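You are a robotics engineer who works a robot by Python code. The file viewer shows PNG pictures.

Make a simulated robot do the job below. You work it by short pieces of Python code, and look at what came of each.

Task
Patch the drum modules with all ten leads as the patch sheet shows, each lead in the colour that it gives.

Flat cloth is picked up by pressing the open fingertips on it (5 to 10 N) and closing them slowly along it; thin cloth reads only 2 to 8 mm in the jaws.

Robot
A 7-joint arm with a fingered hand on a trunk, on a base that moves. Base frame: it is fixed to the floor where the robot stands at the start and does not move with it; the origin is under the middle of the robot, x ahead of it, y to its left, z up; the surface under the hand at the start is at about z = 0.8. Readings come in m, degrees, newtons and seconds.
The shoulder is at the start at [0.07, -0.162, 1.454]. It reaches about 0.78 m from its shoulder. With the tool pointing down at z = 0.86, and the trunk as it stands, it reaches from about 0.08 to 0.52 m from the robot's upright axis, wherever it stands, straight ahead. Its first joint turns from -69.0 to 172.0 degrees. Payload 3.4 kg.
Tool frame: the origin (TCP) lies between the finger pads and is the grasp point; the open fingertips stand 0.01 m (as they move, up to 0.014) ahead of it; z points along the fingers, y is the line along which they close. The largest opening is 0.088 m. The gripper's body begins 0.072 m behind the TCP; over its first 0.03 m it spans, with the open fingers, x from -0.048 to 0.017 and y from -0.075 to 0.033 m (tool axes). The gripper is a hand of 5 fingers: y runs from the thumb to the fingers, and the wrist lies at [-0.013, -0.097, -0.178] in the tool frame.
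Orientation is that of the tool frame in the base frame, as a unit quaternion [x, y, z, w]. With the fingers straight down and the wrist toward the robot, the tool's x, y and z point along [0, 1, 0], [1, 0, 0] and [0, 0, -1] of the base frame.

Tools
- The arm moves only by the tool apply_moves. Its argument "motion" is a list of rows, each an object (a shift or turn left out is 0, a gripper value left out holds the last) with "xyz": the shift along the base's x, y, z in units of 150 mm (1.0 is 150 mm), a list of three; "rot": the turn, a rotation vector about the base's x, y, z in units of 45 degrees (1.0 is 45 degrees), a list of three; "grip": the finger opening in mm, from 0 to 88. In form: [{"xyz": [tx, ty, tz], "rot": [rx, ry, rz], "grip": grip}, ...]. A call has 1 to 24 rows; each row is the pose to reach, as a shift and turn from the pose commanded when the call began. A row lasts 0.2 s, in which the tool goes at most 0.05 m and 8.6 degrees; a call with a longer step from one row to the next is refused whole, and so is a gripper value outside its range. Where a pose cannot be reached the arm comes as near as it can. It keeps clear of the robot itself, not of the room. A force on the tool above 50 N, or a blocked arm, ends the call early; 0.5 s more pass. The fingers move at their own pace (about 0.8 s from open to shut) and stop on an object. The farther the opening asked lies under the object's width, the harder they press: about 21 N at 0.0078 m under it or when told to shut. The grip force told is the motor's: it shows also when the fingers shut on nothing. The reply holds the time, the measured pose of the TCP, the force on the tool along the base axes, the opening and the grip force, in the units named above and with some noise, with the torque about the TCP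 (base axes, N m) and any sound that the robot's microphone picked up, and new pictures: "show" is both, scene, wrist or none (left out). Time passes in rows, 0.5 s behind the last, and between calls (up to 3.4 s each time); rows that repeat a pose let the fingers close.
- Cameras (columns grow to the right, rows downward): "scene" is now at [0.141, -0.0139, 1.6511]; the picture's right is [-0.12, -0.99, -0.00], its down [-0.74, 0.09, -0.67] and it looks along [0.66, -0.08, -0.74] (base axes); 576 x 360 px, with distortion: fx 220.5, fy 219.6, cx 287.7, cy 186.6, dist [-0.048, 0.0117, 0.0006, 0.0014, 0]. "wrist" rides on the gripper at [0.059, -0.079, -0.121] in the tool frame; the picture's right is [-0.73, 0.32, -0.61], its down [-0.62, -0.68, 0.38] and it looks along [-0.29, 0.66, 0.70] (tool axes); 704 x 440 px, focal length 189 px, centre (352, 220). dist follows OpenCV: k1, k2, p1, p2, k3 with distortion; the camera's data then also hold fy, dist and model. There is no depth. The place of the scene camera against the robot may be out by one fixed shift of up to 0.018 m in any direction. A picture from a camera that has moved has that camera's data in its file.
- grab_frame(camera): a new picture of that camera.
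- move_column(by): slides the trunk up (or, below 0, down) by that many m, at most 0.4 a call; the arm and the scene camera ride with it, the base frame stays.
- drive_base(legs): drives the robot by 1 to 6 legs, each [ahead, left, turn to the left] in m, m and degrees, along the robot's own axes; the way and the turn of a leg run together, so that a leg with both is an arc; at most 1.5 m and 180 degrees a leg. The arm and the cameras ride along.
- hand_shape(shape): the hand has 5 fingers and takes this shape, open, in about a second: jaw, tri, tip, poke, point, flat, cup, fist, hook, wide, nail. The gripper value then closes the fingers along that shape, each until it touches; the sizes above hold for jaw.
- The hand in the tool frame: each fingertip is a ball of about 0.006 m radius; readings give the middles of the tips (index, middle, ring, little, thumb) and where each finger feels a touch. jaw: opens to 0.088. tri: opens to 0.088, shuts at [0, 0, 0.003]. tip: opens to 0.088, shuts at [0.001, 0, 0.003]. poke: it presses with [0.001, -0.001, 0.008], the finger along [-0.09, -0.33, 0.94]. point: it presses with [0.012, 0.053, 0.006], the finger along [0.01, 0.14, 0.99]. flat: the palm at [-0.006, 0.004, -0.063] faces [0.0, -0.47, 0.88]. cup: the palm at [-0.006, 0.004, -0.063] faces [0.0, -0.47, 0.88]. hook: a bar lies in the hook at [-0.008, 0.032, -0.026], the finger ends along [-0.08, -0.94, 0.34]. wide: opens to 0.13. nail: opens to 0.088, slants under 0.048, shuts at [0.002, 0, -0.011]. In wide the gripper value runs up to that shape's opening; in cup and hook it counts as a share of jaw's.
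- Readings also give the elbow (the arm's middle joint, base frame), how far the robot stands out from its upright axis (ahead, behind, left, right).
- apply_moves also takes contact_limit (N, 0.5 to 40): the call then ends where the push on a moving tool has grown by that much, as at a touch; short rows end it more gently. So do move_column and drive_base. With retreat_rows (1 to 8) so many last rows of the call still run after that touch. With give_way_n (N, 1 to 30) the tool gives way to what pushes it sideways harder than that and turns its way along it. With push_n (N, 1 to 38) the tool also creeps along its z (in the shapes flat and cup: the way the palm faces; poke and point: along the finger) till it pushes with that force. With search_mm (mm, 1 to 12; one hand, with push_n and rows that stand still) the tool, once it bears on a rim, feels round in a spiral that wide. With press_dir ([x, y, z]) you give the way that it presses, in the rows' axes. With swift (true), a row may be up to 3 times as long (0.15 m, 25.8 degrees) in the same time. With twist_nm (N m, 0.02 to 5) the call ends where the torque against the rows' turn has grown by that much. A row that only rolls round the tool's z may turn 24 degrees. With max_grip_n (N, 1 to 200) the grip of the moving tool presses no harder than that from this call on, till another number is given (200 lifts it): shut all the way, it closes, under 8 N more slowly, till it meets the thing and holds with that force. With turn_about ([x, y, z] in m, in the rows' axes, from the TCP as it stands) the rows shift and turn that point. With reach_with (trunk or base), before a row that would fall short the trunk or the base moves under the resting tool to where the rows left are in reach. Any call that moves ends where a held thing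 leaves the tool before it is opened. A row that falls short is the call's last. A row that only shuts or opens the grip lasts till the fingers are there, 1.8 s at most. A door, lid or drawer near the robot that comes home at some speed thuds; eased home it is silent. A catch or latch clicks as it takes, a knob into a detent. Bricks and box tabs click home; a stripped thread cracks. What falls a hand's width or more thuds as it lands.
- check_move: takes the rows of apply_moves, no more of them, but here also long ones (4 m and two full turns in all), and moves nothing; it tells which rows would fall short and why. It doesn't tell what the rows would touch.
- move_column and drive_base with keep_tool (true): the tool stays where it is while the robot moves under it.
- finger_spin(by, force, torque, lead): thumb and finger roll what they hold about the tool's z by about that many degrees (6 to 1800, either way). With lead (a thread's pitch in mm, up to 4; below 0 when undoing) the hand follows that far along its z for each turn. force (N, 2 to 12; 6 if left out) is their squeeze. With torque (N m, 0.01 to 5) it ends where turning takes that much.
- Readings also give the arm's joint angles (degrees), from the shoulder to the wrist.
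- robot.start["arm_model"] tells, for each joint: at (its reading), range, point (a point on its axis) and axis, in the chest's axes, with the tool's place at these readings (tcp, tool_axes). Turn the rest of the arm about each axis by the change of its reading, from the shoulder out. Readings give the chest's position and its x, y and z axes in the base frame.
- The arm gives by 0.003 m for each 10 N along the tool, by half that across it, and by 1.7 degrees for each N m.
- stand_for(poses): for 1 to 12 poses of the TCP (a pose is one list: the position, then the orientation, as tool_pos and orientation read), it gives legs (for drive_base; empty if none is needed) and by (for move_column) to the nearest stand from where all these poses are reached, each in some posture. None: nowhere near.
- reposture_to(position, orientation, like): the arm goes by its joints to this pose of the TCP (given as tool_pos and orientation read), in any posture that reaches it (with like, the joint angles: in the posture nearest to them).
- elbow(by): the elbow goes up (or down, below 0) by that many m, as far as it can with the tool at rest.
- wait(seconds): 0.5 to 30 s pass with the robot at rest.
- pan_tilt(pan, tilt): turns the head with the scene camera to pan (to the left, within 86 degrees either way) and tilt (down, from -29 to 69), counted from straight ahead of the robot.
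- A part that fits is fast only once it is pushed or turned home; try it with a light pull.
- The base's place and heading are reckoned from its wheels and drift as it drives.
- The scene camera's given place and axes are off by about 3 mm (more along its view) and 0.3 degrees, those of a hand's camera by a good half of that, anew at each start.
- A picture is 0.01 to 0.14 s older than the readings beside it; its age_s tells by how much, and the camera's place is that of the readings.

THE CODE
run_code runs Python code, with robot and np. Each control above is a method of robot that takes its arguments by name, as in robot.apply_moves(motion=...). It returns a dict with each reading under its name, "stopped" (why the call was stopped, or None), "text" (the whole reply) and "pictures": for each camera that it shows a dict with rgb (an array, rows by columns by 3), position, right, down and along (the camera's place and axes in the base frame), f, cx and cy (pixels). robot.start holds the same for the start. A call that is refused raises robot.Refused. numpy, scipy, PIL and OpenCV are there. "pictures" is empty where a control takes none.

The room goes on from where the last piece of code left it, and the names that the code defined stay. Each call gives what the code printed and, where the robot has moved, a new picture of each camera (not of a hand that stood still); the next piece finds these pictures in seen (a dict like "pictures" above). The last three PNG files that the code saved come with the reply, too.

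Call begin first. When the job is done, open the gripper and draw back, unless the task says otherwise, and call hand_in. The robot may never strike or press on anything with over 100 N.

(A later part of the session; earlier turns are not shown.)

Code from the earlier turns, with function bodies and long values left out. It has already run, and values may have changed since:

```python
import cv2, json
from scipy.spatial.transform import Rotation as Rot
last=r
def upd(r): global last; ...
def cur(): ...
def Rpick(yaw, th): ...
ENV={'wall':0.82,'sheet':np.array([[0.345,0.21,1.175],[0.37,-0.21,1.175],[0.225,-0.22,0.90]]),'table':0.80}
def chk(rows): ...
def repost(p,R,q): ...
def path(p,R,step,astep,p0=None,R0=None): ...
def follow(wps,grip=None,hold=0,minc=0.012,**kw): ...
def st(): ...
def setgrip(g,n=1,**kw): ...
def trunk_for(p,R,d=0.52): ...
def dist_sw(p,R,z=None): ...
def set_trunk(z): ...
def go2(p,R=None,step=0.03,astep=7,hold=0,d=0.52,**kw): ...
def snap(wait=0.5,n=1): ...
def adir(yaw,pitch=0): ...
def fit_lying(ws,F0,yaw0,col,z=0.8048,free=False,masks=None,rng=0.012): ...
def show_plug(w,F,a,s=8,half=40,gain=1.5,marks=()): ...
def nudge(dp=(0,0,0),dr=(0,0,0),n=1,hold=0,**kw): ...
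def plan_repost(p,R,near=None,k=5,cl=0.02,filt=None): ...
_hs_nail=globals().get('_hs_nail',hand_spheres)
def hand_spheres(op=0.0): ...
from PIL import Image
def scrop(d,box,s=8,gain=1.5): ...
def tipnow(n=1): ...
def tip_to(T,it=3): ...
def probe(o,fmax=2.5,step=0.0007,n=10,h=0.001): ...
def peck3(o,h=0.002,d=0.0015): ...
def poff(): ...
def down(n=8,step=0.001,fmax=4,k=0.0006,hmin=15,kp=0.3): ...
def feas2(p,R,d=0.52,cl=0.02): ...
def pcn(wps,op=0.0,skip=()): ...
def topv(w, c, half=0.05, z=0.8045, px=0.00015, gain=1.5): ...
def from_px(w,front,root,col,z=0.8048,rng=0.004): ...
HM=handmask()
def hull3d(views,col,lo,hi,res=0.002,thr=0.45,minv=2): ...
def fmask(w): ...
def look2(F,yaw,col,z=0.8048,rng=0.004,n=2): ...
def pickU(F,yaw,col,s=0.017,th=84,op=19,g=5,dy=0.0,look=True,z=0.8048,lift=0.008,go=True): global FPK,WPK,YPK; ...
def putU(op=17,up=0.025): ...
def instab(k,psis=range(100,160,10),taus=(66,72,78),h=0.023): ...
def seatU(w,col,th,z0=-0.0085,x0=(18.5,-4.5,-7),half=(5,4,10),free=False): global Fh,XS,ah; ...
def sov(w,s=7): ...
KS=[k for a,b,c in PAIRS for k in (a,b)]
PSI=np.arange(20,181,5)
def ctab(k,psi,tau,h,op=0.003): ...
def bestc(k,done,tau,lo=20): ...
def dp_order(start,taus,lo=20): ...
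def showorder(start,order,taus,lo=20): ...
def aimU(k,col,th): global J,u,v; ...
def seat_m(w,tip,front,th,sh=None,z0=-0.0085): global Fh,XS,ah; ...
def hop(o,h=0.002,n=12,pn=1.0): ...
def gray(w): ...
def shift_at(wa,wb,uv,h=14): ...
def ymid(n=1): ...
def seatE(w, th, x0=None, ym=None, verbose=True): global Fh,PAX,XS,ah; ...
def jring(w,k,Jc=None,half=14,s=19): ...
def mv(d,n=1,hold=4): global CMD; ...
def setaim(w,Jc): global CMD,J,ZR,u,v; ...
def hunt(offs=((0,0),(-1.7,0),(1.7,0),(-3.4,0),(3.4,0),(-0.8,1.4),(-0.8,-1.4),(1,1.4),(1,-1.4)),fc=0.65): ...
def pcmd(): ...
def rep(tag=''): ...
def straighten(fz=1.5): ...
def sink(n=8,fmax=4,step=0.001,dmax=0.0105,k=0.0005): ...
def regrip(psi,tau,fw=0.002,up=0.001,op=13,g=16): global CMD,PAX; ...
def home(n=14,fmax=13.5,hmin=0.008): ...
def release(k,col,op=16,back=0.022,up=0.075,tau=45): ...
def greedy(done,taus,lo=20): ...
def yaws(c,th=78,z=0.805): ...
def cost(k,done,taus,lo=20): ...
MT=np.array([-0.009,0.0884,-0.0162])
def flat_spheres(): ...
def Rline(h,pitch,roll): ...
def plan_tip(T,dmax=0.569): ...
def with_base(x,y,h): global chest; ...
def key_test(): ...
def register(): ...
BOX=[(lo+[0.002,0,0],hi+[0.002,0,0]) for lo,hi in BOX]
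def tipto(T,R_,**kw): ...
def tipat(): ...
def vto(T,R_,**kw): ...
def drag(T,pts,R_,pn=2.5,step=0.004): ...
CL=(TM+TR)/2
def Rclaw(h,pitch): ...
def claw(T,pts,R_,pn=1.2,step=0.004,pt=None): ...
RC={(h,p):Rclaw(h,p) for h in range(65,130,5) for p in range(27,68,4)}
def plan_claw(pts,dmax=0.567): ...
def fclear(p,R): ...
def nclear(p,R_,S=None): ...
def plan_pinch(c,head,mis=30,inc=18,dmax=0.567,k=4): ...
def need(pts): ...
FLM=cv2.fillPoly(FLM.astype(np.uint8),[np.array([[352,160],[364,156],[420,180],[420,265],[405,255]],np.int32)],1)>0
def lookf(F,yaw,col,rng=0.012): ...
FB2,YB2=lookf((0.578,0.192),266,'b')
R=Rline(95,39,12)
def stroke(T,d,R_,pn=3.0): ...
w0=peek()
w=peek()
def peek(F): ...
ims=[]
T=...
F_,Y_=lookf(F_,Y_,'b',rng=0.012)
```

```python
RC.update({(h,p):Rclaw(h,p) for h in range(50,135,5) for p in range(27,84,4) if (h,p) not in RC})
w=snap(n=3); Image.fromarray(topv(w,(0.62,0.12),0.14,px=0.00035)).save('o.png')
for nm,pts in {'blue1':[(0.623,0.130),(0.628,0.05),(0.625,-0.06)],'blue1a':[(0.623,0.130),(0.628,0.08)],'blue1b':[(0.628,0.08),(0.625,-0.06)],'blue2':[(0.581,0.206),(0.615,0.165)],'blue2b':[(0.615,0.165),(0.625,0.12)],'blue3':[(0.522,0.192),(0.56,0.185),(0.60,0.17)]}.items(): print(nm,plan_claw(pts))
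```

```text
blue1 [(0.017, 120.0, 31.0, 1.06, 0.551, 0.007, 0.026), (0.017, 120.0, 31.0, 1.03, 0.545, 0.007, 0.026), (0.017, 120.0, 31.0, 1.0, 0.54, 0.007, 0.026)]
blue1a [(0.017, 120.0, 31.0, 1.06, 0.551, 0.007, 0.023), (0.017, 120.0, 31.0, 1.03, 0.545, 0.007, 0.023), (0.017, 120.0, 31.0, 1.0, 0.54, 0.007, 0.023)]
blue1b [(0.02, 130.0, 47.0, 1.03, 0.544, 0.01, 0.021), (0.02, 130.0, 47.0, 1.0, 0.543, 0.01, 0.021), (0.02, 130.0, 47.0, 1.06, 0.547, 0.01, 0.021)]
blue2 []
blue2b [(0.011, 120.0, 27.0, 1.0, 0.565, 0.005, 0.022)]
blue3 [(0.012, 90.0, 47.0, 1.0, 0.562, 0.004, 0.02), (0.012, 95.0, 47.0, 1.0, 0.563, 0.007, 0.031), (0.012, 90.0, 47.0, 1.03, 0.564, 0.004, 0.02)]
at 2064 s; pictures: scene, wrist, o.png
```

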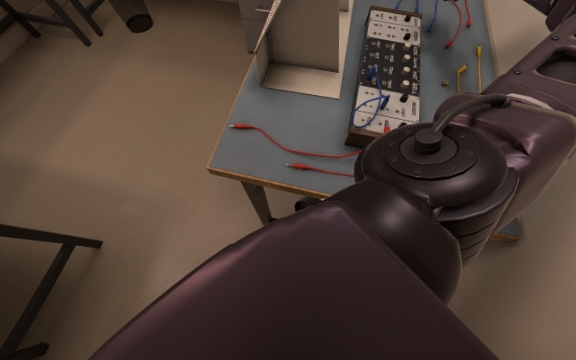

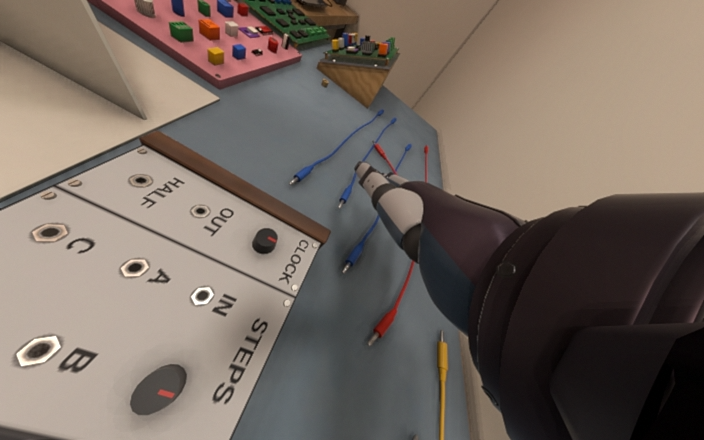

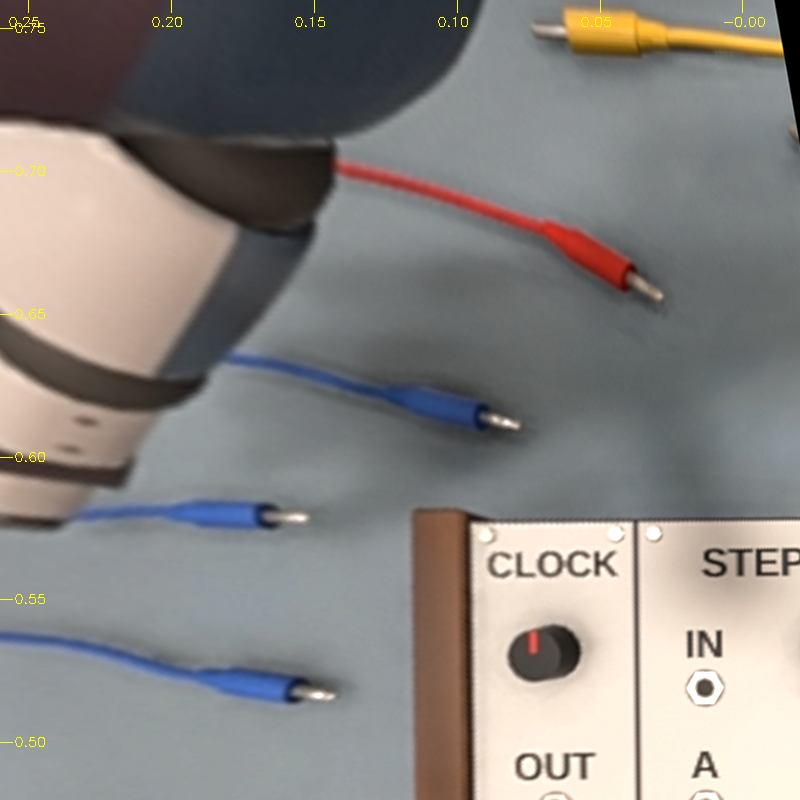

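```python
for pts in ([(0.581,0.204),(0.612,0.186)],[(0.581,0.203),(0.60,0.185)],[(0.581,0.200),(0.612,0.18)]): print(need(pts))
tipto((0.63,0.10,0.90),Rline(92,47,0),step=0.02); upd(robot.hand_shape(shape='wide')); setgrip(130,n=4); print(last['fingertips']); setgrip(110,n=4); print(last['fingertips']); st()
```

```text
[(np.float64(0.559), 90, 39, np.float64(0.004)), (np.float64(0.568), 85, 43, np.float64(0.01))]
[(np.float64(0.567), 85, 43, np.float64(0.008)), (np.float64(0.568), 90, 43, np.float64(0.011))]
[(np.float64(0.564), 85, 43, np.float64(0.008)), (np.float64(0.565), 80, 43, np.float64(0.006))]
[[0.005, 0.0699, -0.0126], [-0.0095, 0.0705, -0.0116], [-0.0239, 0.0723, -0.0136], [-0.0377, 0.0656, -0.0313], [-0.0007, -0.0712, -0.0123]]
[[0.0051, 0.062, -0.0039], [-0.0086, 0.0612, -0.0025], [-0.0229, 0.0624, -0.0068], [-0.0359, 0.0572, -0.0229], [-0.0002, -0.0614, -0.0053]]
t 2070.3 p [0.6239, 0.0119, 0.8895] F [0.6, 0.6, 0.0] grip 0.109 0.1 J [57.8, 110.2, -67.0, 73.2, 90.8, -56.8, 22.3] elb [0.6988, -0.3218, 1.0919] chest z 1.0378 clr 0.036
at 2070 s; pictures: scene, wrist
```

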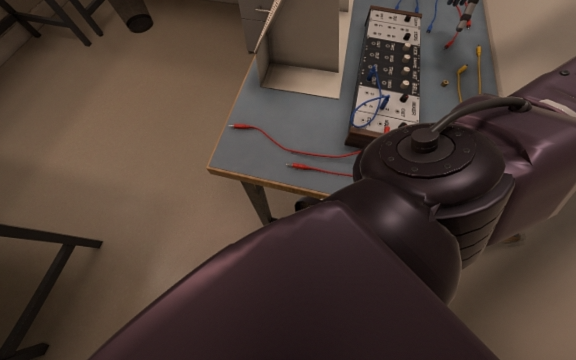

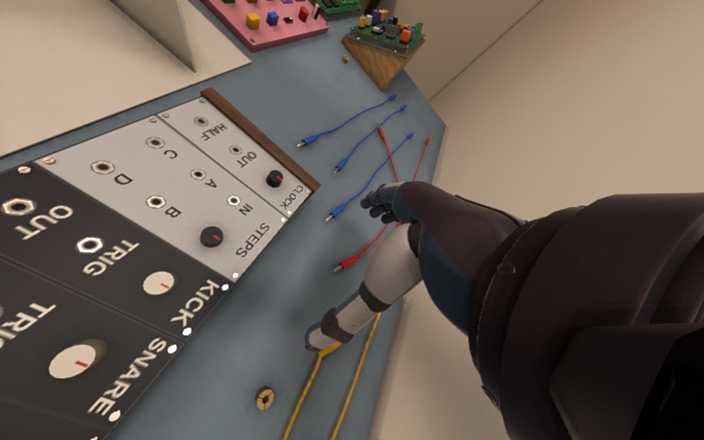

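```python
def wide_pts():
    T=np.array(last['fingertips']); return (T[0]+T[1])/2,T
def Rwide(yaw=180,lift=3): 
    R_=Rpick(yaw,90); return Rot.from_rotvec(adir(yaw)*np.radians(lift)*np.sign(-(Rot.from_rotvec(adir(yaw)*0.1)*R_).apply([0,1,0])[2]))*R_
WC,T=wide_pts(); R=Rwide(178); print(np.round(R.apply(T-WC)*1000,1))
def wclear(pts):
    WC,T=wide_pts(); S=np.array([np.r_[t,0.007] for t in T]+[(0.012,0.03,-0.055,0.01),(-0.04,0.02,-0.06,0.01),(0.005,-0.045,-0.05,0.012),(0.064,-0.088,-0.13,0.021)]); out=[]
    for q in pts:
        P=np.r_[q,0.805]+R.apply(S[:,:3]-WC); out.append((round(min((np.linalg.norm(P-np.clip(P,lo,hi),axis=1)-S[:,3]).min() for lo,hi in BOX),3),round(np.linalg.norm(P[:5,:2]-[0.657,-0.098],axis=1).min(),3),round(dist_sw(np.r_[q,0.805]-R.apply(WC),R,1.05),3)))
    return out
pts=[(0.623,0.131),(0.62,0.04),(0.619,-0.05)]; c=wclear(pts); print(c)
if min(x[0] for x in c)>0.005:
    claw(pts[0],pts[1:],R,pt=WC); go2(cur()[0]+[0,0.08,0.02],R); w=snap(n=3); Image.fromarray(topv(w,(0.63,0.03),0.16,px=0.0004)).save('o.png')
```

```text
[[  -6.8    0.7    0.7]
 [   6.8   -0.7   -0.7]
 [  21.2    0.2    3.6]
 [  34.    -4.6   19.9]
 [  -5.8 -122.6    8.5]]
[(np.float64(0.02), np.float64(0.114), np.float64(0.539)), (np.float64(0.015), np.float64(0.046), np.float64(0.452)), (np.float64(0.014), np.float64(0.044), np.float64(0.369))]
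  touch True [0.6316 0.1315 0.8066]
  drag None [0.6282 0.0371 0.8069] [ 0.3  0.6 -0.4]
  drag None [ 0.6268 -0.0511  0.8079] [-0.1  0.5 -0.1]
at 2096 s; pictures: scene, wrist, o.png
```

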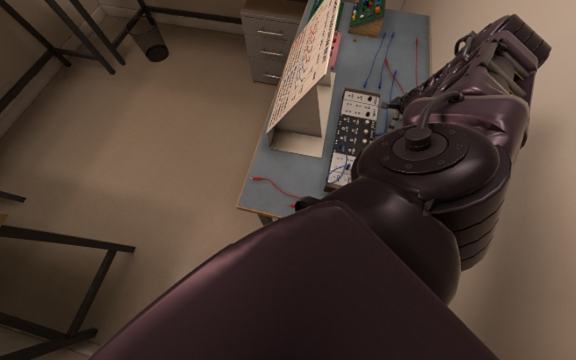

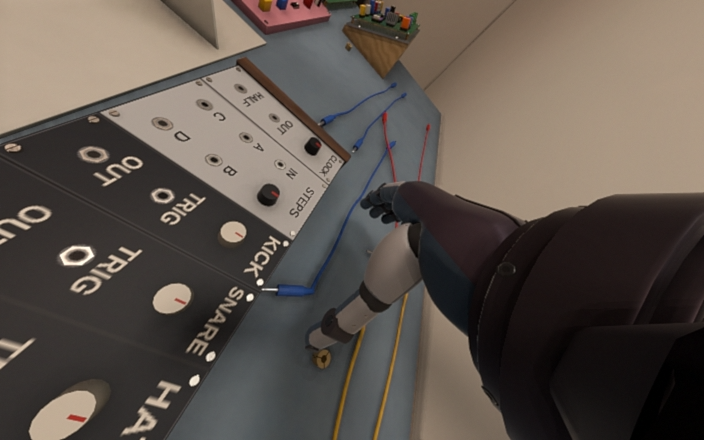

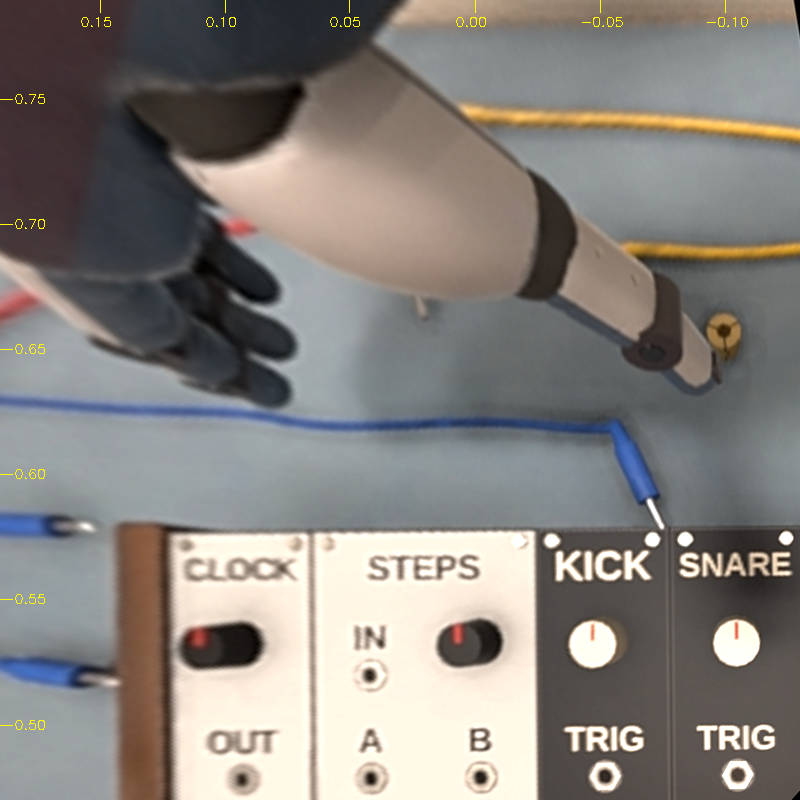

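```python
upd(robot.hand_shape(shape='flat')); R=RC[85,43]
def cto(P,**kw): return go2(np.array(P,float)-R.apply(CL),R,**kw)
cto((0.62,0.12,0.88),step=0.02); cto((0.595,0.185,0.85),step=0.015); set_trunk(1.02); st()
def claw2(T,pts,step=0.004):
    follow(path(np.r_[T[:2],0.83]-R.apply(CL),R,0.012,5)); follow(path(np.r_[T[:2],0.815]-R.apply(CL),R,0.008,5),hold=2); r=nudge([0,0,-0.015],n=9,contact_limit=1.5); print('  touch',r['stopped'] is not None,np.round(tipat(),4))
    nudge([0,0,0.0003],hold=2); prev=np.array(T[:2],float)
    for q in pts:
        d=np.r_[np.array(q)-prev,0]; n=int(np.ceil(np.linalg.norm(d)/step)); rows=[{'xyz':(d*i/n/0.15).tolist()} for i in range(1,n+1)]
        ok,t=chk(rows)
        if not ok: print(t); break
        r=upd(robot.apply_moves(motion=rows,contact_limit=4)); prev=np.array(q,float); print('  drag',r['stopped'],np.round(tipat(),4),np.round(last['force'],1))
        if r['stopped']: break
    nudge([0,0,0.035],n=3)
pts=[(0.581,0.202),(0.59,0.188),(0.612,0.18)]; c=[round(fclear(np.r_[q,0.805]-R.apply(CL),R),3) for q in pts]; print(c)
if min(c)>0.004:
    claw2(pts[0],pts[1:]); follow(path(np.array([0.635,0.17,0.87])-R.apply(CL),R,0.015,5)); w=snap(n=3); Image.fromarray(topv(w,(0.59,0.15),0.12,px=0.0003)).save('o.png')
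```

```text
Traceback (most recent call last):
  File "code267", line 3, in <module>
    cto((0.62,0.12,0.88),step=0.02); cto((0.595,0.185,0.85),step=0.015); set_trunk(1.02); st()
                                     ~~~^^^^^^^^^^^^^^^^^^^^^^^^^^^^^^^
  File "code267", line 2, in cto
    def cto(P,**kw): return go2(np.array(P,float)-R.apply(CL),R,**kw)
                            ~~~^^^^^^^^^^^^^^^^^^^^^^^^^^^^^^^^^^^^^^
Short: would fall short: row 1 (row 1: joint 3, 7 at its end (1 is at the shoulder); short by 0.008 m and 1.0 degrees; the last pose is in reach with the trunk moved by -0.05 m; with reach_with the robot looks for a place from which the rows are in reach)
at 2108 s; pictures: scene, wrist
```

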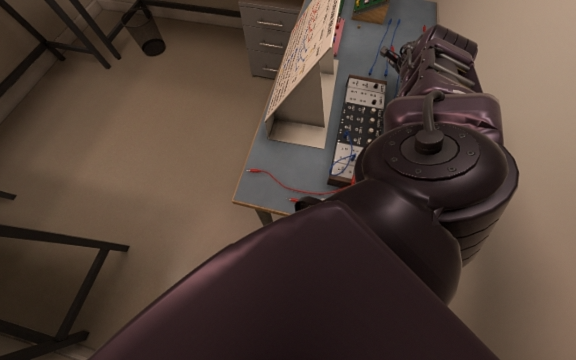

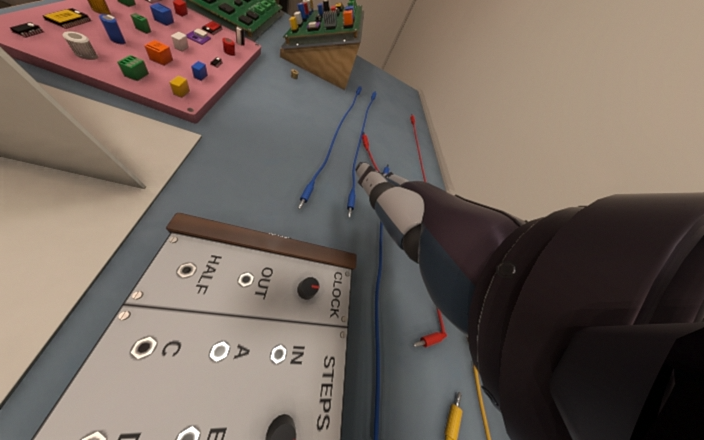

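```python
st(); upd(robot.move_column(by=0.10)); p0,R0=cur()
pl=plan_repost(p0+[0,-0.03,0],R,near=[55,95,-80,57,99,-32,26],k=3,filt=lambda q:q[4]>50 and abs(q[6])<80 and -120<q[2]<0)
if pl and pl[0][0]>0.03 and pl[0][1]>0.9:
    repost(p0+[0,-0.03,0],R,pl[0][2]); st()
    set_trunk(last['chest position'][2]-0.12); st(); cto((0.62,0.12,0.89),step=0.02); set_trunk(1.04); st()
```

```text
t 2108.5 p [0.5625, 0.0784, 0.8574] F [-0.9, -0.4, 0.7] grip 0.0002 0.1 J [60.5, 66.1, -146.3, 27.1, 13.8, 17.1, 173.7] elb [0.5427, -0.2433, 1.1728] chest z 1.2614 clr 0.095 
  q [  47.   79. -101.   49.   98.  -12.   59.] clear 0.093 zmin 0.943 box [0.56 0.05 0.95] [0.58 0.08 0.96]
  q [  56.   79. -116.   49.  105.  -10.   57.] clear 0.093 zmin 0.945 box [0.56 0.05 0.95] [0.57 0.09 0.96]
  q [  4.  76. -37.  49.  77. -24.  58.] clear 0.093 zmin 0.909 box [0.55 0.05 0.92] [0.57 0.08 0.96]
t 2113.4 p [0.5634, 0.0472, 0.953] F [1.1, -0.3, 0.0] grip 0.0002 0.1 J [51.4, 80.1, -107.5, 50.5, 97.3, -11.8, 61.5] elb [0.6003, -0.2525, 1.3015] chest z 1.3592 clr 0.095 
t 2115.7 p [0.5612, 0.0451, 0.9559] F [0.7, -0.9, -0.2] grip 0.0002 0.0 J [62.9, 96.3, -93.5, 69.5, 77.9, -32.4, 66.1] elb [0.6575, -0.2797, 1.2473] chest z 1.2446 clr 0.078 
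t 2120.7 p [0.5739, 0.0462, 0.882] F [-0.9, 0.7, 0.3] grip 0.0002 0.1 J [67.1, 103.5, -70.9, 72.8, 78.8, -56.5, 53.3] elb [0.6837, -0.3025, 1.0641] chest z 1.0372 clr 0.051
at 2121 s; pictures: scene, wrist
```

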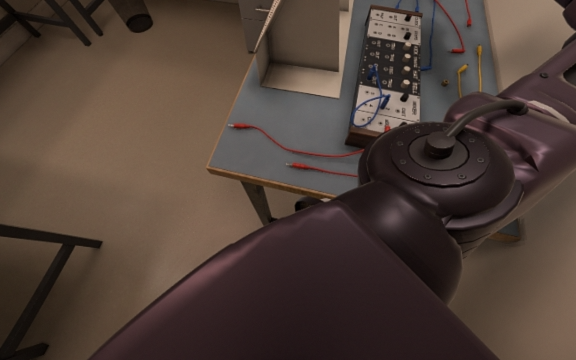

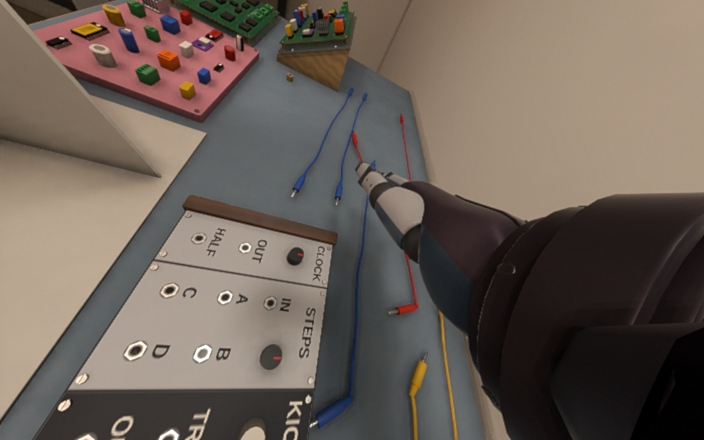

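```python
def claw2(T,pts,step=0.004):
    follow(path(np.r_[T[:2],0.835]-R.apply(CL),R,0.012,5)); follow(path(np.r_[T[:2],0.815]-R.apply(CL),R,0.008,5),hold=2); r=nudge([0,0,-0.015],n=9,contact_limit=1.5); print('  touch',r['stopped'] is not None,np.round(tipat(),4))
    nudge([0,0,0.0003],hold=2); prev=np.array(T[:2],float)
    for q in pts:
        d=np.r_[np.array(q)-prev,0]; n=int(np.ceil(np.linalg.norm(d)/step)); rows=[{'xyz':(d*i/n/0.15).tolist()} for i in range(1,n+1)]
        ok,t=chk(rows)
        if not ok: print(t); break
        r=upd(robot.apply_moves(motion=rows,contact_limit=4)); prev=np.array(q,float); print('  drag',r['stopped'],np.round(tipat(),4),np.round(last['force'],1))
        if r['stopped']: break
    nudge([0,0,0.035],n=3)
pts=[(0.581,0.202),(0.59,0.188),(0.612,0.18)]; c=[round(fclear(np.r_[q,0.805]-R.apply(CL),R),3) for q in pts]; print(c)
if min(c)>0.004:
    follow(path(np.array([0.59,0.185,0.865])-R.apply(CL),R,0.015,5))
    claw2(pts[0],pts[1:]); follow(path(np.array([0.635,0.17,0.87])-R.apply(CL),R,0.015,5)); w=snap(n=3); Image.fromarray(topv(w,(0.59,0.15),0.12,px=0.0003)).save('o.png')
```

```text
[np.float64(0.012), np.float64(0.004), np.float64(0.01)]
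at 2121 s; pictures: none, as the robot has not moved
```

```python
pts=[(0.581,0.202),(0.594,0.191),(0.614,0.181)]; c=[round(fclear(np.r_[q,0.805]-R.apply(CL),R),3) for q in pts]; print(c)
if min(c)>0.004:
    follow(path(np.array([0.59,0.185,0.865])-R.apply(CL),R,0.015,5))
    claw2(pts[0],pts[1:]); follow(path(np.array([0.635,0.17,0.87])-R.apply(CL),R,0.015,5)); w=snap(n=3); Image.fromarray(topv(w,(0.59,0.15),0.12,px=0.0003)).save('o.png')
```

```text
[np.float64(0.012), np.float64(0.007), np.float64(0.01)]
  touch True [0.5736 0.2086 0.8061]
  drag None [0.585  0.1979 0.8059] [-0.3  0.2  0.1]
  drag None [0.6032 0.1864 0.805 ] [-0.3  0.9  2.2]
at 2136 s; pictures: scene, wrist, o.png
```

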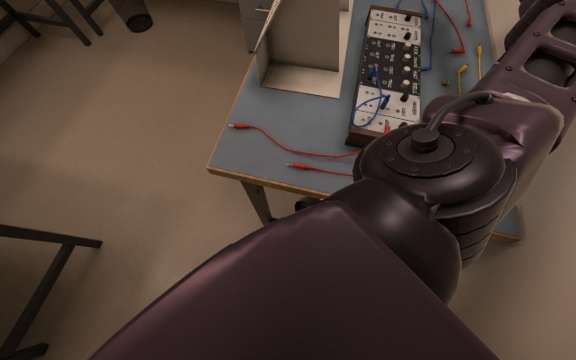

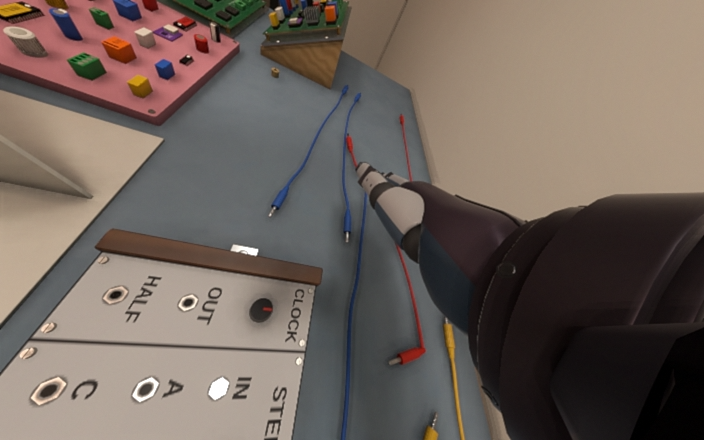

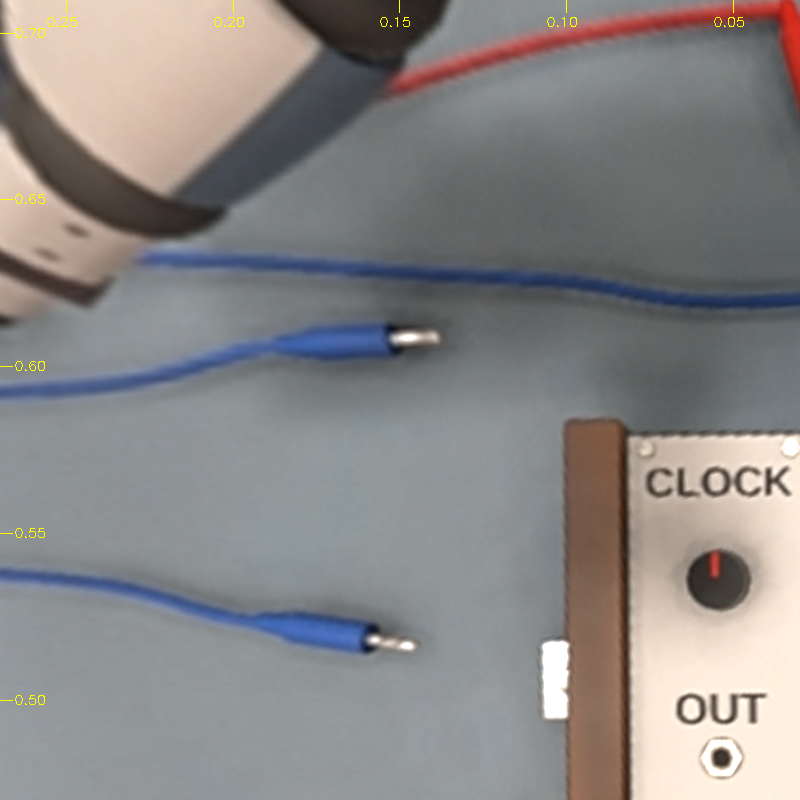

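```python
R=Rwide(182,2); follow(path(np.array([0.62,0.04,0.87]),R,0.015,5)); upd(robot.hand_shape(shape='wide')); setgrip(130,n=4); WC,T=wide_pts(); print(np.round(R.apply(T-WC)*1000,1)); st()
pts=[(0.606,0.187),(0.613,0.12),(0.614,0.04)]; c=wclear(pts); print(c)
if min(x[0] for x in c)>0.005:
    CLs=CL; CL=WC
    try: follow(path(np.array([0.61,0.175,0.85])-R.apply(CL),R,0.015,5)); claw2(pts[0],pts[1:])
    finally: CL=CLs
    follow(path(cur()[0]+[0.01,0.08,0.02],R,0.02,5)); w=snap(n=3); Image.fromarray(topv(w,(0.62,0.06),0.16,px=0.0004)).save('o.png'); st()
```

```text
[[  -7.7   -1.    -0.2]
 [   7.7    1.     0.2]
 [  20.6    1.4    2.1]
 [  35.8   -6.4   17.7]
 [   2.6 -141.7    6.1]]
t 2140.5 p [0.6192, 0.0393, 0.8692] F [-0.2, -0.5, 0.4] grip 0.1289 0.0 J [55.1, 106.5, -68.5, 68.7, 90.3, -48.8, 22.0] elb [0.6844, -0.3065, 1.0784] chest z 1.0373 clr 0.051 
[(np.float64(0.009), np.float64(0.151), np.float64(0.581)), (np.float64(0.009), np.float64(0.087), np.float64(0.519)), (np.float64(0.01), np.float64(0.041), np.float64(0.445))]
Traceback (most recent call last):
  File "code271", line 5, in <module>
    try: follow(path(np.array([0.61,0.175,0.85])-R.apply(CL),R,0.015,5)); claw2(pts[0],pts[1:])
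                                                                          ~~~~~^^^^^^^^^^^^^^^^
  File "code269", line 2, in claw2
    follow(path(np.r_[T[:2],0.835]-R.apply(CL),R,0.012,5)); follow(path(np.r_[T[:2],0.815]-R.apply(CL),R,0.008,5),hold=2); r=nudge([0,0,-0.015],n=9,contact_limit=1.5); print('  touch',r['stopped'] is not None,np.round(tipat(),4))
                                                            ~~~~~~^^^^^^^^^^^^^^^^^^^^^^^^^^^^^^^^^^^^^^^^^^^^^^^^^^^^^^^
Short: fell short clock: 2144.6
tool_pos: [0.6045, 0.113, 0.819]
orientation: [-0.017, 1.0, -0.018, 0.003]
force: [-0.8, 0.7, 0.3]
wrist_torque: [-0.02, 0.02, -0.04]
grip_width: 0.1289
grasp_force: 0.0
shape: wide
fing
at 2145 s; pictures: scene, wrist
```

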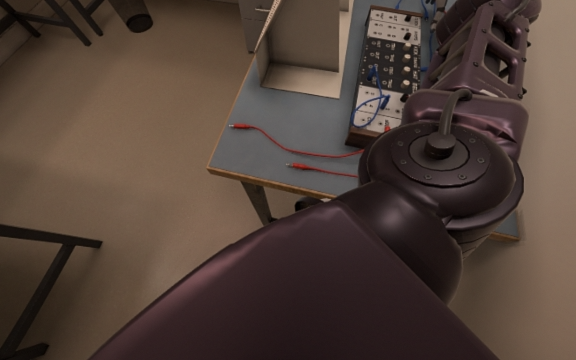

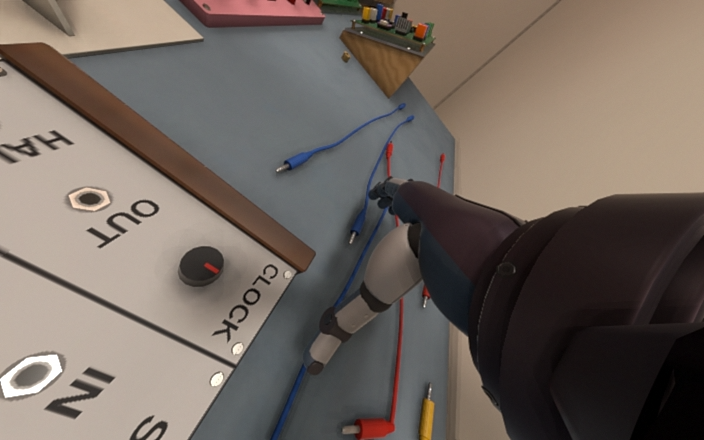

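```python
nudge([0,-0.025,0.02],n=3,hold=2); st()
def vdrag(T,pts,pt,pn=3.0,step=0.004):
    follow(path(np.r_[T[:2],0.835]-R.apply(pt),R,0.012,5)); follow(path(np.r_[T[:2],0.82]-R.apply(pt),R,0.008,5),hold=2); r=nudge([0,0,-0.018],n=10,contact_limit=1.5); print('  touch',r['stopped'] is not None,np.round(tipat(),4))
    upd(robot.apply_moves(motion=[{}]*5,push_n=pn,press_dir=[0,0,-1])); prev=np.array(T[:2],float)
    for q in pts:
        d=np.r_[np.array(q)-prev,0]; n=int(np.ceil(np.linalg.norm(d)/step)); rows=[{'xyz':(d*i/n/0.15).tolist()} for i in range(1,n+1)]
        ok,t=chk(rows)
        if not ok: print(t); break
        r=upd(robot.apply_moves(motion=rows,push_n=pn,press_dir=[0,0,-1])); prev=np.array(q,float); print('  drag',r['stopped'],np.round(tipat(),4),np.round(last['force'],1))
        if r['stopped']: break
    nudge([0,0,0.035],n=3)
pts=[(0.6075,0.168),(0.614,0.11),(0.616,0.03)]; c=wclear(pts); print(c)
if min(x[0] for x in c)>0.005 and c[0][2]<0.567:
    vdrag(pts[0],pts[1:],WC)
    follow(path(cur()[0]+[0.01,0.08,0.02],R,0.02,5)); w=snap(n=3); Image.fromarray(topv(w,(0.62,0.06),0.16,px=0.0004)).save('o.png'); st()
```

```text
t 2145.7 p [0.6049, 0.0871, 0.84] F [-1.0, 0.2, -0.1] grip 0.1289 0.1 J [50.4, 92.1, -58.1, 46.6, 90.4, -50.8, 10.0] elb [0.6368, -0.2681, 1.0408] chest z 1.0383 clr 0.098 
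[(np.float64(0.011), np.float64(0.133), np.float64(0.563)), (np.float64(0.01), np.float64(0.078), np.float64(0.51)), (np.float64(0.012), np.float64(0.041), np.float64(0.436))]
  touch True [0.6164 0.1687 0.8106]
  drag None [0.6223 0.1106 0.8111] [-0.5  1.   3. ]
  drag None [0.6252 0.0305 0.8121] [0.  0.8 2.6]
t 2162.6 p [0.6261, 0.036, 0.855] F [0.2, -1.1, 0.4] grip 0.1295 0.1 J [37.0, 109.4, -65.5, 69.0, 103.2, -37.7, 19.5] elb [0.6772, -0.3088, 1.1108] chest z 1.0385 clr 0.058
at 2163 s; pictures: scene, wrist, o.png
```

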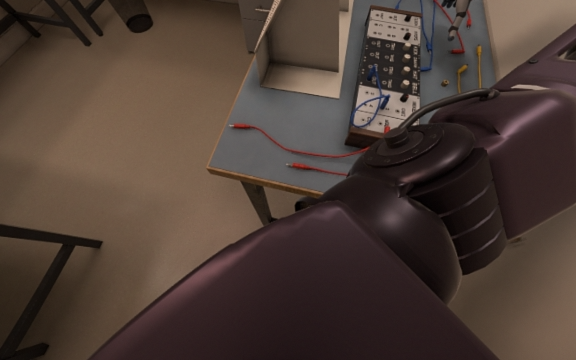

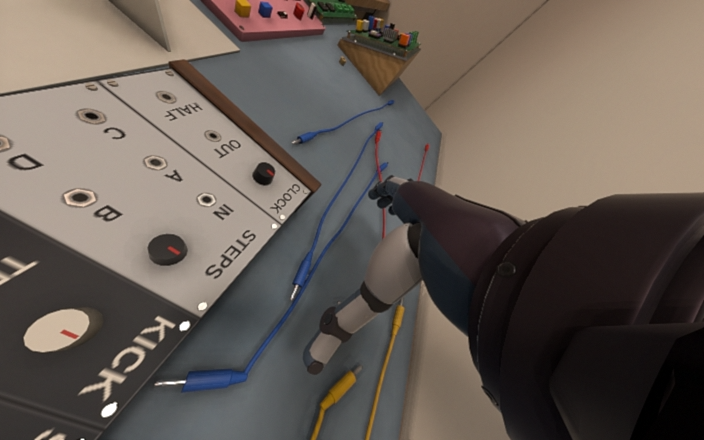

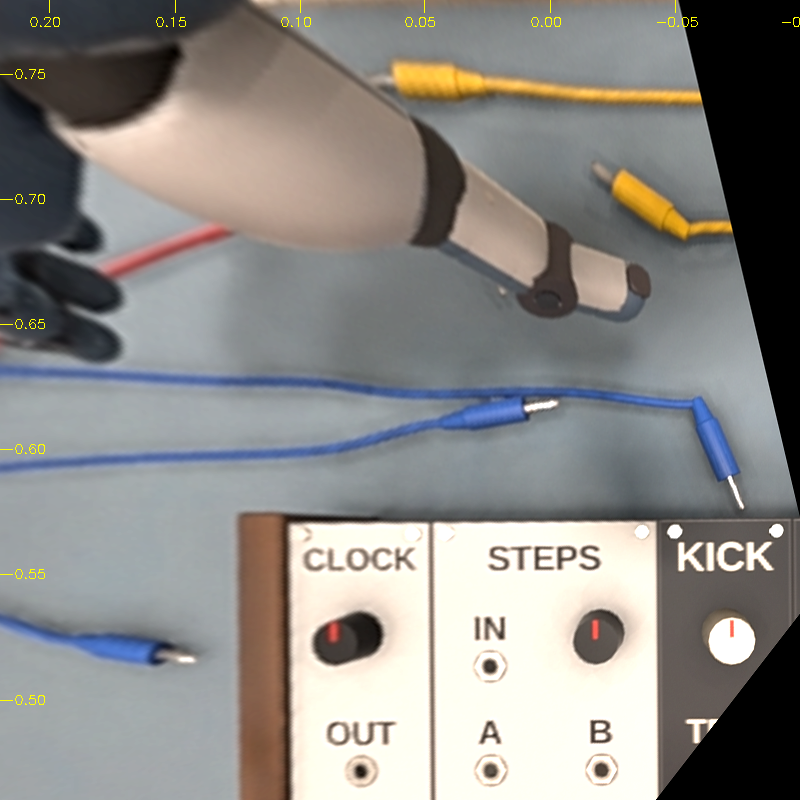

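```python
follow(path(cur()[0]+[0,-0.0,0.03],R,0.02,5)); upd(robot.hand_shape(shape='flat')); R=RC[95,47]
pts=[(0.5235,0.193),(0.56,0.187),(0.595,0.178)]; c=[round(fclear(np.r_[q,0.805]-R.apply(CL),R),3) for q in pts]; print(c,[round(dist_sw(np.r_[q,0.805]-R.apply(CL),R,1.02),3) for q in pts])
set_trunk(1.02)
if min(c)>0.004:
    follow(path(np.array([0.58,0.16,0.89])-R.apply(CL),R,0.015,5)); follow(path(np.array([0.53,0.185,0.86])-R.apply(CL),R,0.012,5)); st()
    claw2(pts[0],pts[1:]); follow(path(np.array([0.625,0.16,0.87])-R.apply(CL),R,0.015,5)); w=snap(n=3); Image.fromarray(topv(w,(0.59,0.14),0.12,px=0.0003)).save('o.png')
```

```text
[np.float64(0.014), np.float64(0.011), np.float64(0.015)] [np.float64(0.566), np.float64(0.565), np.float64(0.563)]
t 2169.9 p [0.4922, 0.1039, 0.8589] F [-0.2, -0.5, 0.0] grip 0.0 0.2 J [55.1, 72.0, -15.7, 40.3, 52.1, -74.2, 27.2] elb [0.5579, -0.2363, 0.985] chest z 1.0207 clr 0.040 
  touch True [0.5158 0.2017 0.8056]
  drag None [0.5528 0.1938 0.8054] [-0.4  0.2  1.3]
  drag None [0.587  0.1854 0.804 ] [-1.4  0.8  2.5]
at 2186 s; pictures: scene, wrist, o.png
```

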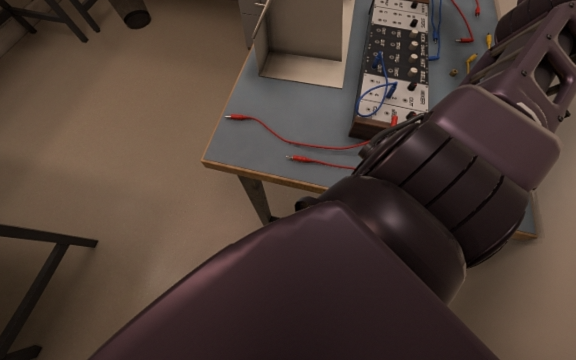

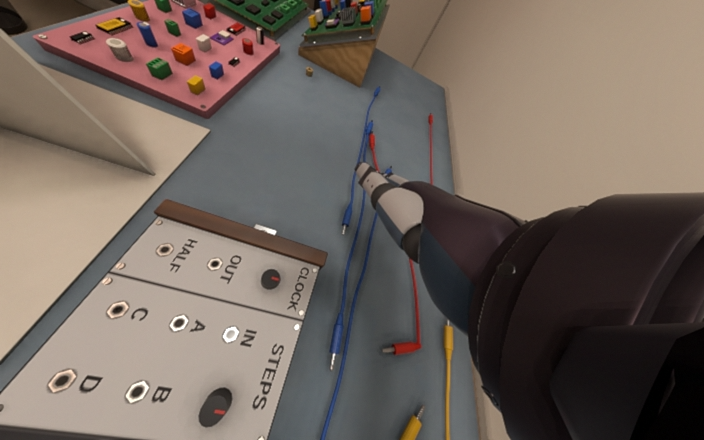

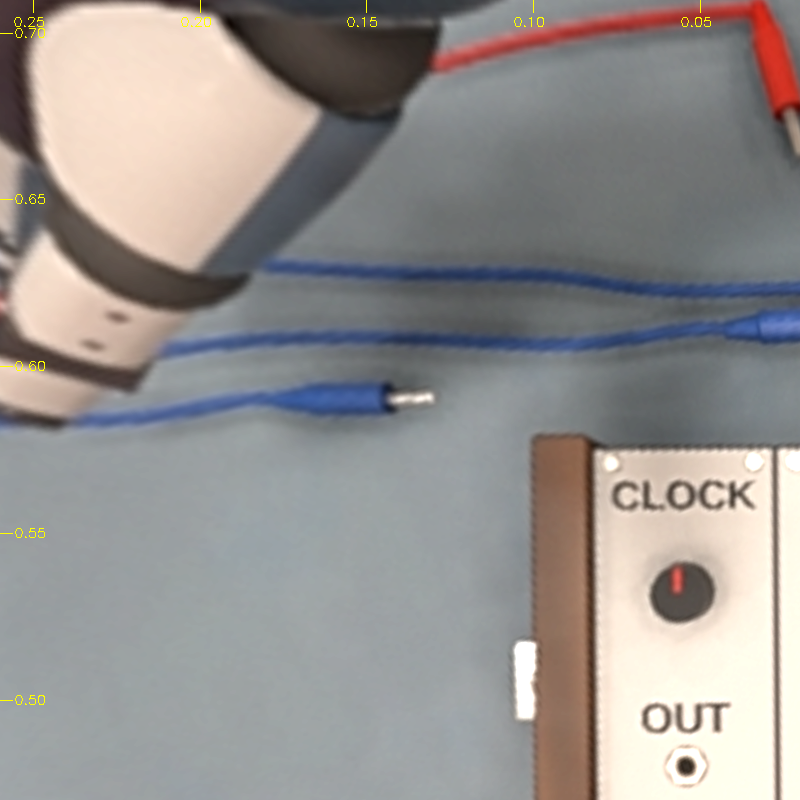

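```python
follow(path(np.array([0.69,0.15,0.87])-R.apply(CL),R,0.015,5)); w=snap(n=3)
Image.fromarray(topv(w,(0.70,0.13),0.10,px=0.0003)).save('o.png'); print(plan_claw([(0.733,0.19),(0.722,0.125)])); st()
```

```text
[(0.015, 75.0, 27.0, 1.0, 0.556, 0.007, 0.052), (0.015, 70.0, 27.0, 1.0, 0.556, 0.006, 0.039), (0.014, 80.0, 27.0, 1.0, 0.558, 0.007, 0.055)]
t 2187.6 p [0.6519, 0.0695, 0.8683] F [0.2, 1.1, -1.0] grip 0.0 0.0 J [1.9, 85.2, 36.5, 32.6, 65.4, -75.3, 7.8] elb [0.6308, -0.2661, 0.9976] chest z 1.0065 clr 0.051
at 2188 s; pictures: scene, wrist, o.png
```

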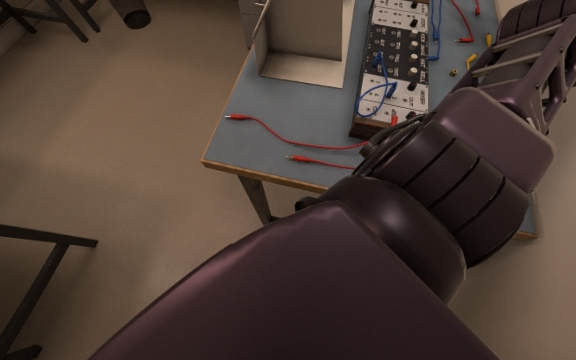

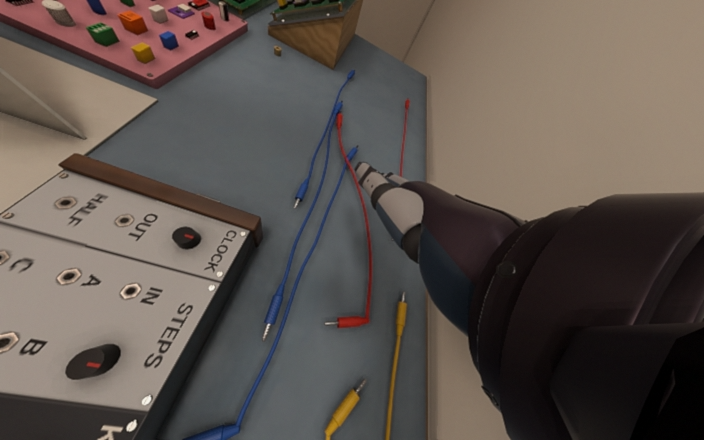

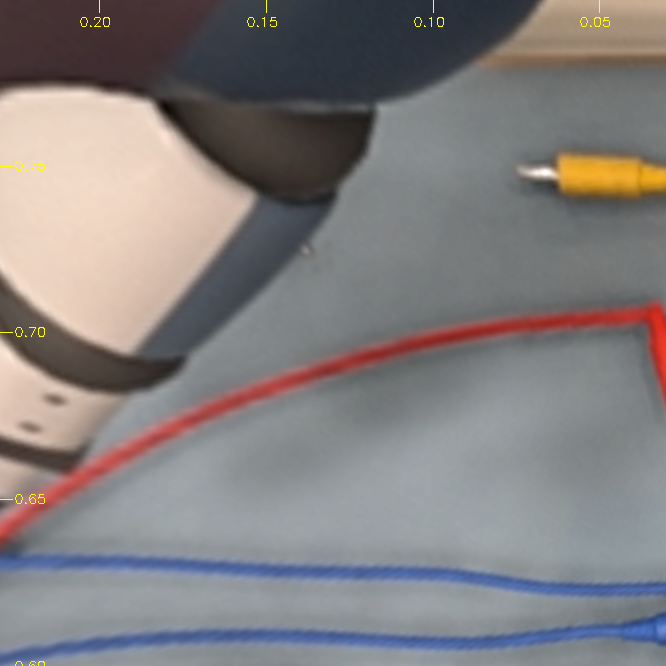

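```python
R=RC[80,27]; pts=[(0.733,0.191),(0.727,0.15),(0.722,0.12)]; c=[round(fclear(np.r_[q,0.805]-R.apply(CL),R),3) for q in pts]; print(c,[round(dist_sw(np.r_[q,0.805]-R.apply(CL),R),3) for q in pts])
if min(c)>0.004:
    follow(path(np.array([0.725,0.17,0.86])-R.apply(CL),R,0.012,4)); st()
    claw2(pts[0],pts[1:]); follow(path(np.array([0.735,0.15,0.88])-R.apply(CL),R,0.015,5)); w=snap(n=3); Image.fromarray(topv(w,(0.68,0.10),0.11,px=0.0003)).save('o.png')
```

```text
[np.float64(0.007), np.float64(0.007), np.float64(0.007)] [np.float64(0.56), np.float64(0.521), np.float64(0.492)]
   elbow by 0.042 -> [0.6721, -0.2981, 0.9456]
t 2192.1 p [0.6859, 0.0987, 0.8221] F [0.0, 0.2, -0.2] grip 0.0 0.1 J [-38.1, 72.0, 61.3, 56.0, 51.3, -49.9, 25.4] elb [0.6734, -0.3052, 0.942] chest z 1.0057 clr 0.053 
  touch True [0.7246 0.1955 0.8042]
  drag None [0.7197 0.154  0.8085] [ 0.5 -0.2 -0.2]
  drag None [0.7139 0.124  0.8059] [-0.1  0.5  0.6]
at 2207 s; pictures: scene, wrist, o.png
```

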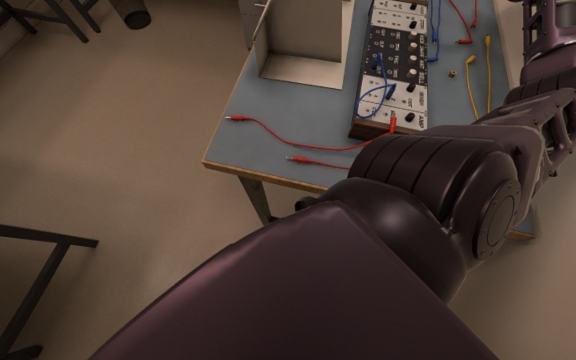

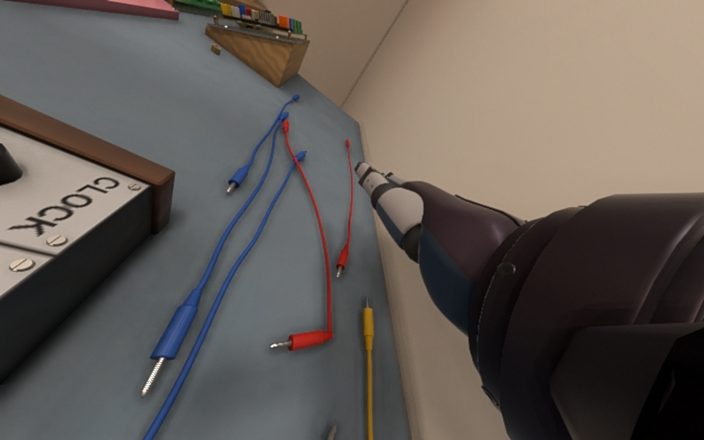

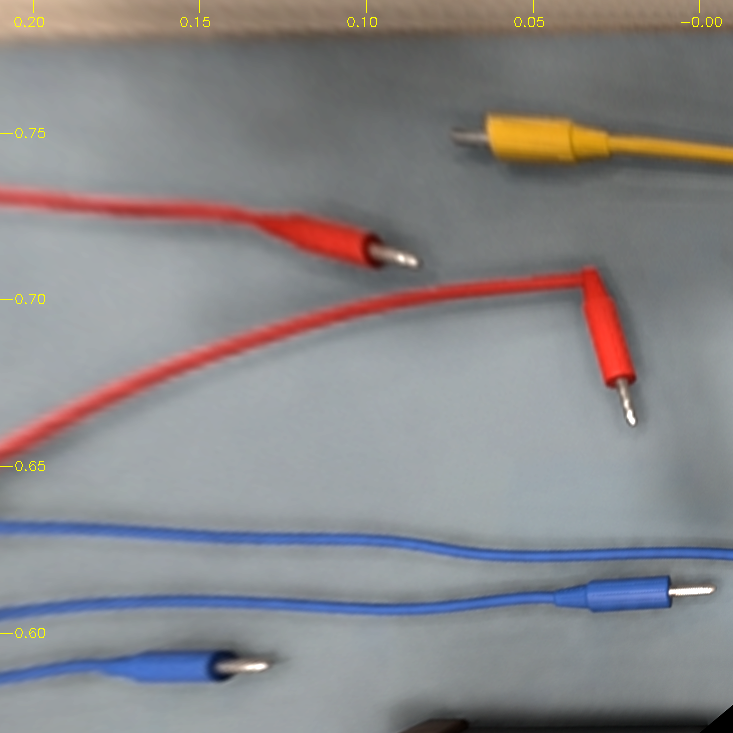

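```python
ENV['boxes']=[]; FORCE_TRI=False
_hs_old=hand_spheres
def hand_spheres(op=0.0): return _hs_nail(op)
TAB={}
for tau,h in ((63,0.026),(55,0.026),(47,0.026),(50,0.018),(40,0.018)):
    for k in KS:
        S_=[];D_=[]
        for psi in PSI:
            s_,d_,p,R_=ctab(k,psi,tau,h,op=0.002)
            if s_>0.002 and (dist_sw(p,R_,trunk_for(p,R_))>0.562 or feas2(p,R_,cl=0.015)<4): s_=-0.05
            S_.append(s_);D_.append(d_)
        TAB[k,tau]=(np.array(S_),np.array(D_))
def cost(k,done,taus,lo=20):
    a=max((bestc(k,done,t,lo)+(t,) for t in taus)); b=max((bestc(k,done,t,lo)+(t,) for t in (50,40)))
    return min(a[0],b[0]+0.003),a,b
for taus in ((63,),(55,)):
    for lo in (20,90):
        v=dp_order(('BO','M2'),taus,lo); print(taus,lo,v[0]); showorder(('BO','M2'),v[2],taus,lo)
```

```text
(63,) 20 0.0034
A 21(psi125 t63)/22(psi105 t40); ST 21(psi20 t63)/22(psi20 t40); CLK 9(psi95 t63)/9(psi65 t40); IN 13(psi130 t63)/12(psi130 t50); D 12(psi120 t63)/25(psi70 t40); HT 17(psi145 t63)/17(psi45 t40); B 11(psi120 t63)/9(psi125 t40); BT 17(psi145 t63)/15(psi145 t40); C 6(psi55 t63)/5(psi50 t40); KT 9(psi95 t63)/9(psi65 t40); KO 6(psi50 t63)/14(psi35 t40); M1 12(psi70 t63)/10(psi65 t40); MO 13(psi130 t63)/12(psi125 t50); MAIN 22(psi45 t63)/20(psi40 t50); SO 6(psi50 t63)/15(psi30 t40); M3 14(psi30 t63)/13(psi25 t50); HO 3(psi60 t63)/5(psi55 t40); M4 14(psi40 t63)/13(psi35 t50)
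(63,) 90 0.0033
SO 23(psi135 t63)/25(psi90 t40); M3 9(psi130 t63)/18(psi130 t40); KO 6(psi105 t63)/16(psi90 t40); M1 7(psi110 t63)/5(psi115 t40); HO 6(psi105 t63)/16(psi90 t40); M4 6(psi145 t63)/6(psi140 t40); D 6(psi105 t63)/16(psi90 t40); HT 19(psi150 t63)/18(psi165 t40); C 5(psi110 t63)/17(psi90 t40); KT 17(psi145 t63)/15(psi145 t40); MO 13(psi130 t63)/12(psi125 t50); MAIN 14(psi135 t63)/12(psi135 t40); A 13(psi135 t63)/9(psi130 t50); ST 3(psi110 t63)/5(psi110 t40); CLK 4(psi110 t63)/5(psi110 t40); IN 13(psi130 t63)/12(psi130 t50); B 3(psi110 t63)/4(psi115 t40); BT 3(psi110 t63)/4(psi115 t40)
(55,) 20 0.0054
CLK 22(psi40 t55)/22(psi30 t40); IN 25(psi105 t55)/22(psi100 t40); A 15(psi40 t55)/16(psi35 t50); ST 26(psi20 t55)/22(psi20 t40); C 13(psi50 t55)/14(psi45 t40); KT 12(psi75 t55)/9(psi65 t40); D 12(psi125 t55)/12(psi120 t40); HT 17(psi140 t55)/17(psi45 t40); B 6(psi105 t55)/5(psi110 t40); BT 18(psi140 t55)/15(psi145 t40); KO 12(psi45 t55)/14(psi35 t40); M1 13(psi70 t55)/10(psi65 t40); MO 14(psi135 t55)/12(psi125 t50); MAIN 22(psi45 t55)/20(psi40 t50); SO 12(psi45 t55)/15(psi30 t40); M3 14(psi30 t55)/13(psi25 t50); HO 5(psi60 t55)/5(psi55 t40); M4 14(psi40 t55)/13(psi35 t50)
(55,) 90 0.0034
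SO 26(psi140 t55)/25(psi90 t40); M3 14(psi130 t55)/18(psi130 t40); KO 12(psi95 t55)/16(psi90 t40); M1 8(psi110 t55)/5(psi115 t40); MO 14(psi135 t55)/12(psi125 t50); MAIN 15(psi130 t55)/12(psi135 t40); C 17(psi135 t55)/24(psi90 t40); KT 19(psi145 t55)/15(psi145 t40); A 15(psi130 t55)/15(psi130 t40); ST 18(psi140 t55)/15(psi145 t40); CLK 4(psi110 t55)/5(psi110 t40); IN 13(psi130 t55)/12(psi130 t50); HO 11(psi100 t55)/16(psi90 t40); M4 5(psi145 t55)/6(psi140 t40); D 5(psi110 t55)/8(psi105 t40); HT 17(psi140 t55)/15(psi145 t40); B 3(psi110 t55)/4(psi115 t40); BT 3(psi115 t55)/4(psi115 t40)
at 2207 s; pictures: none, as the robot has not moved
```

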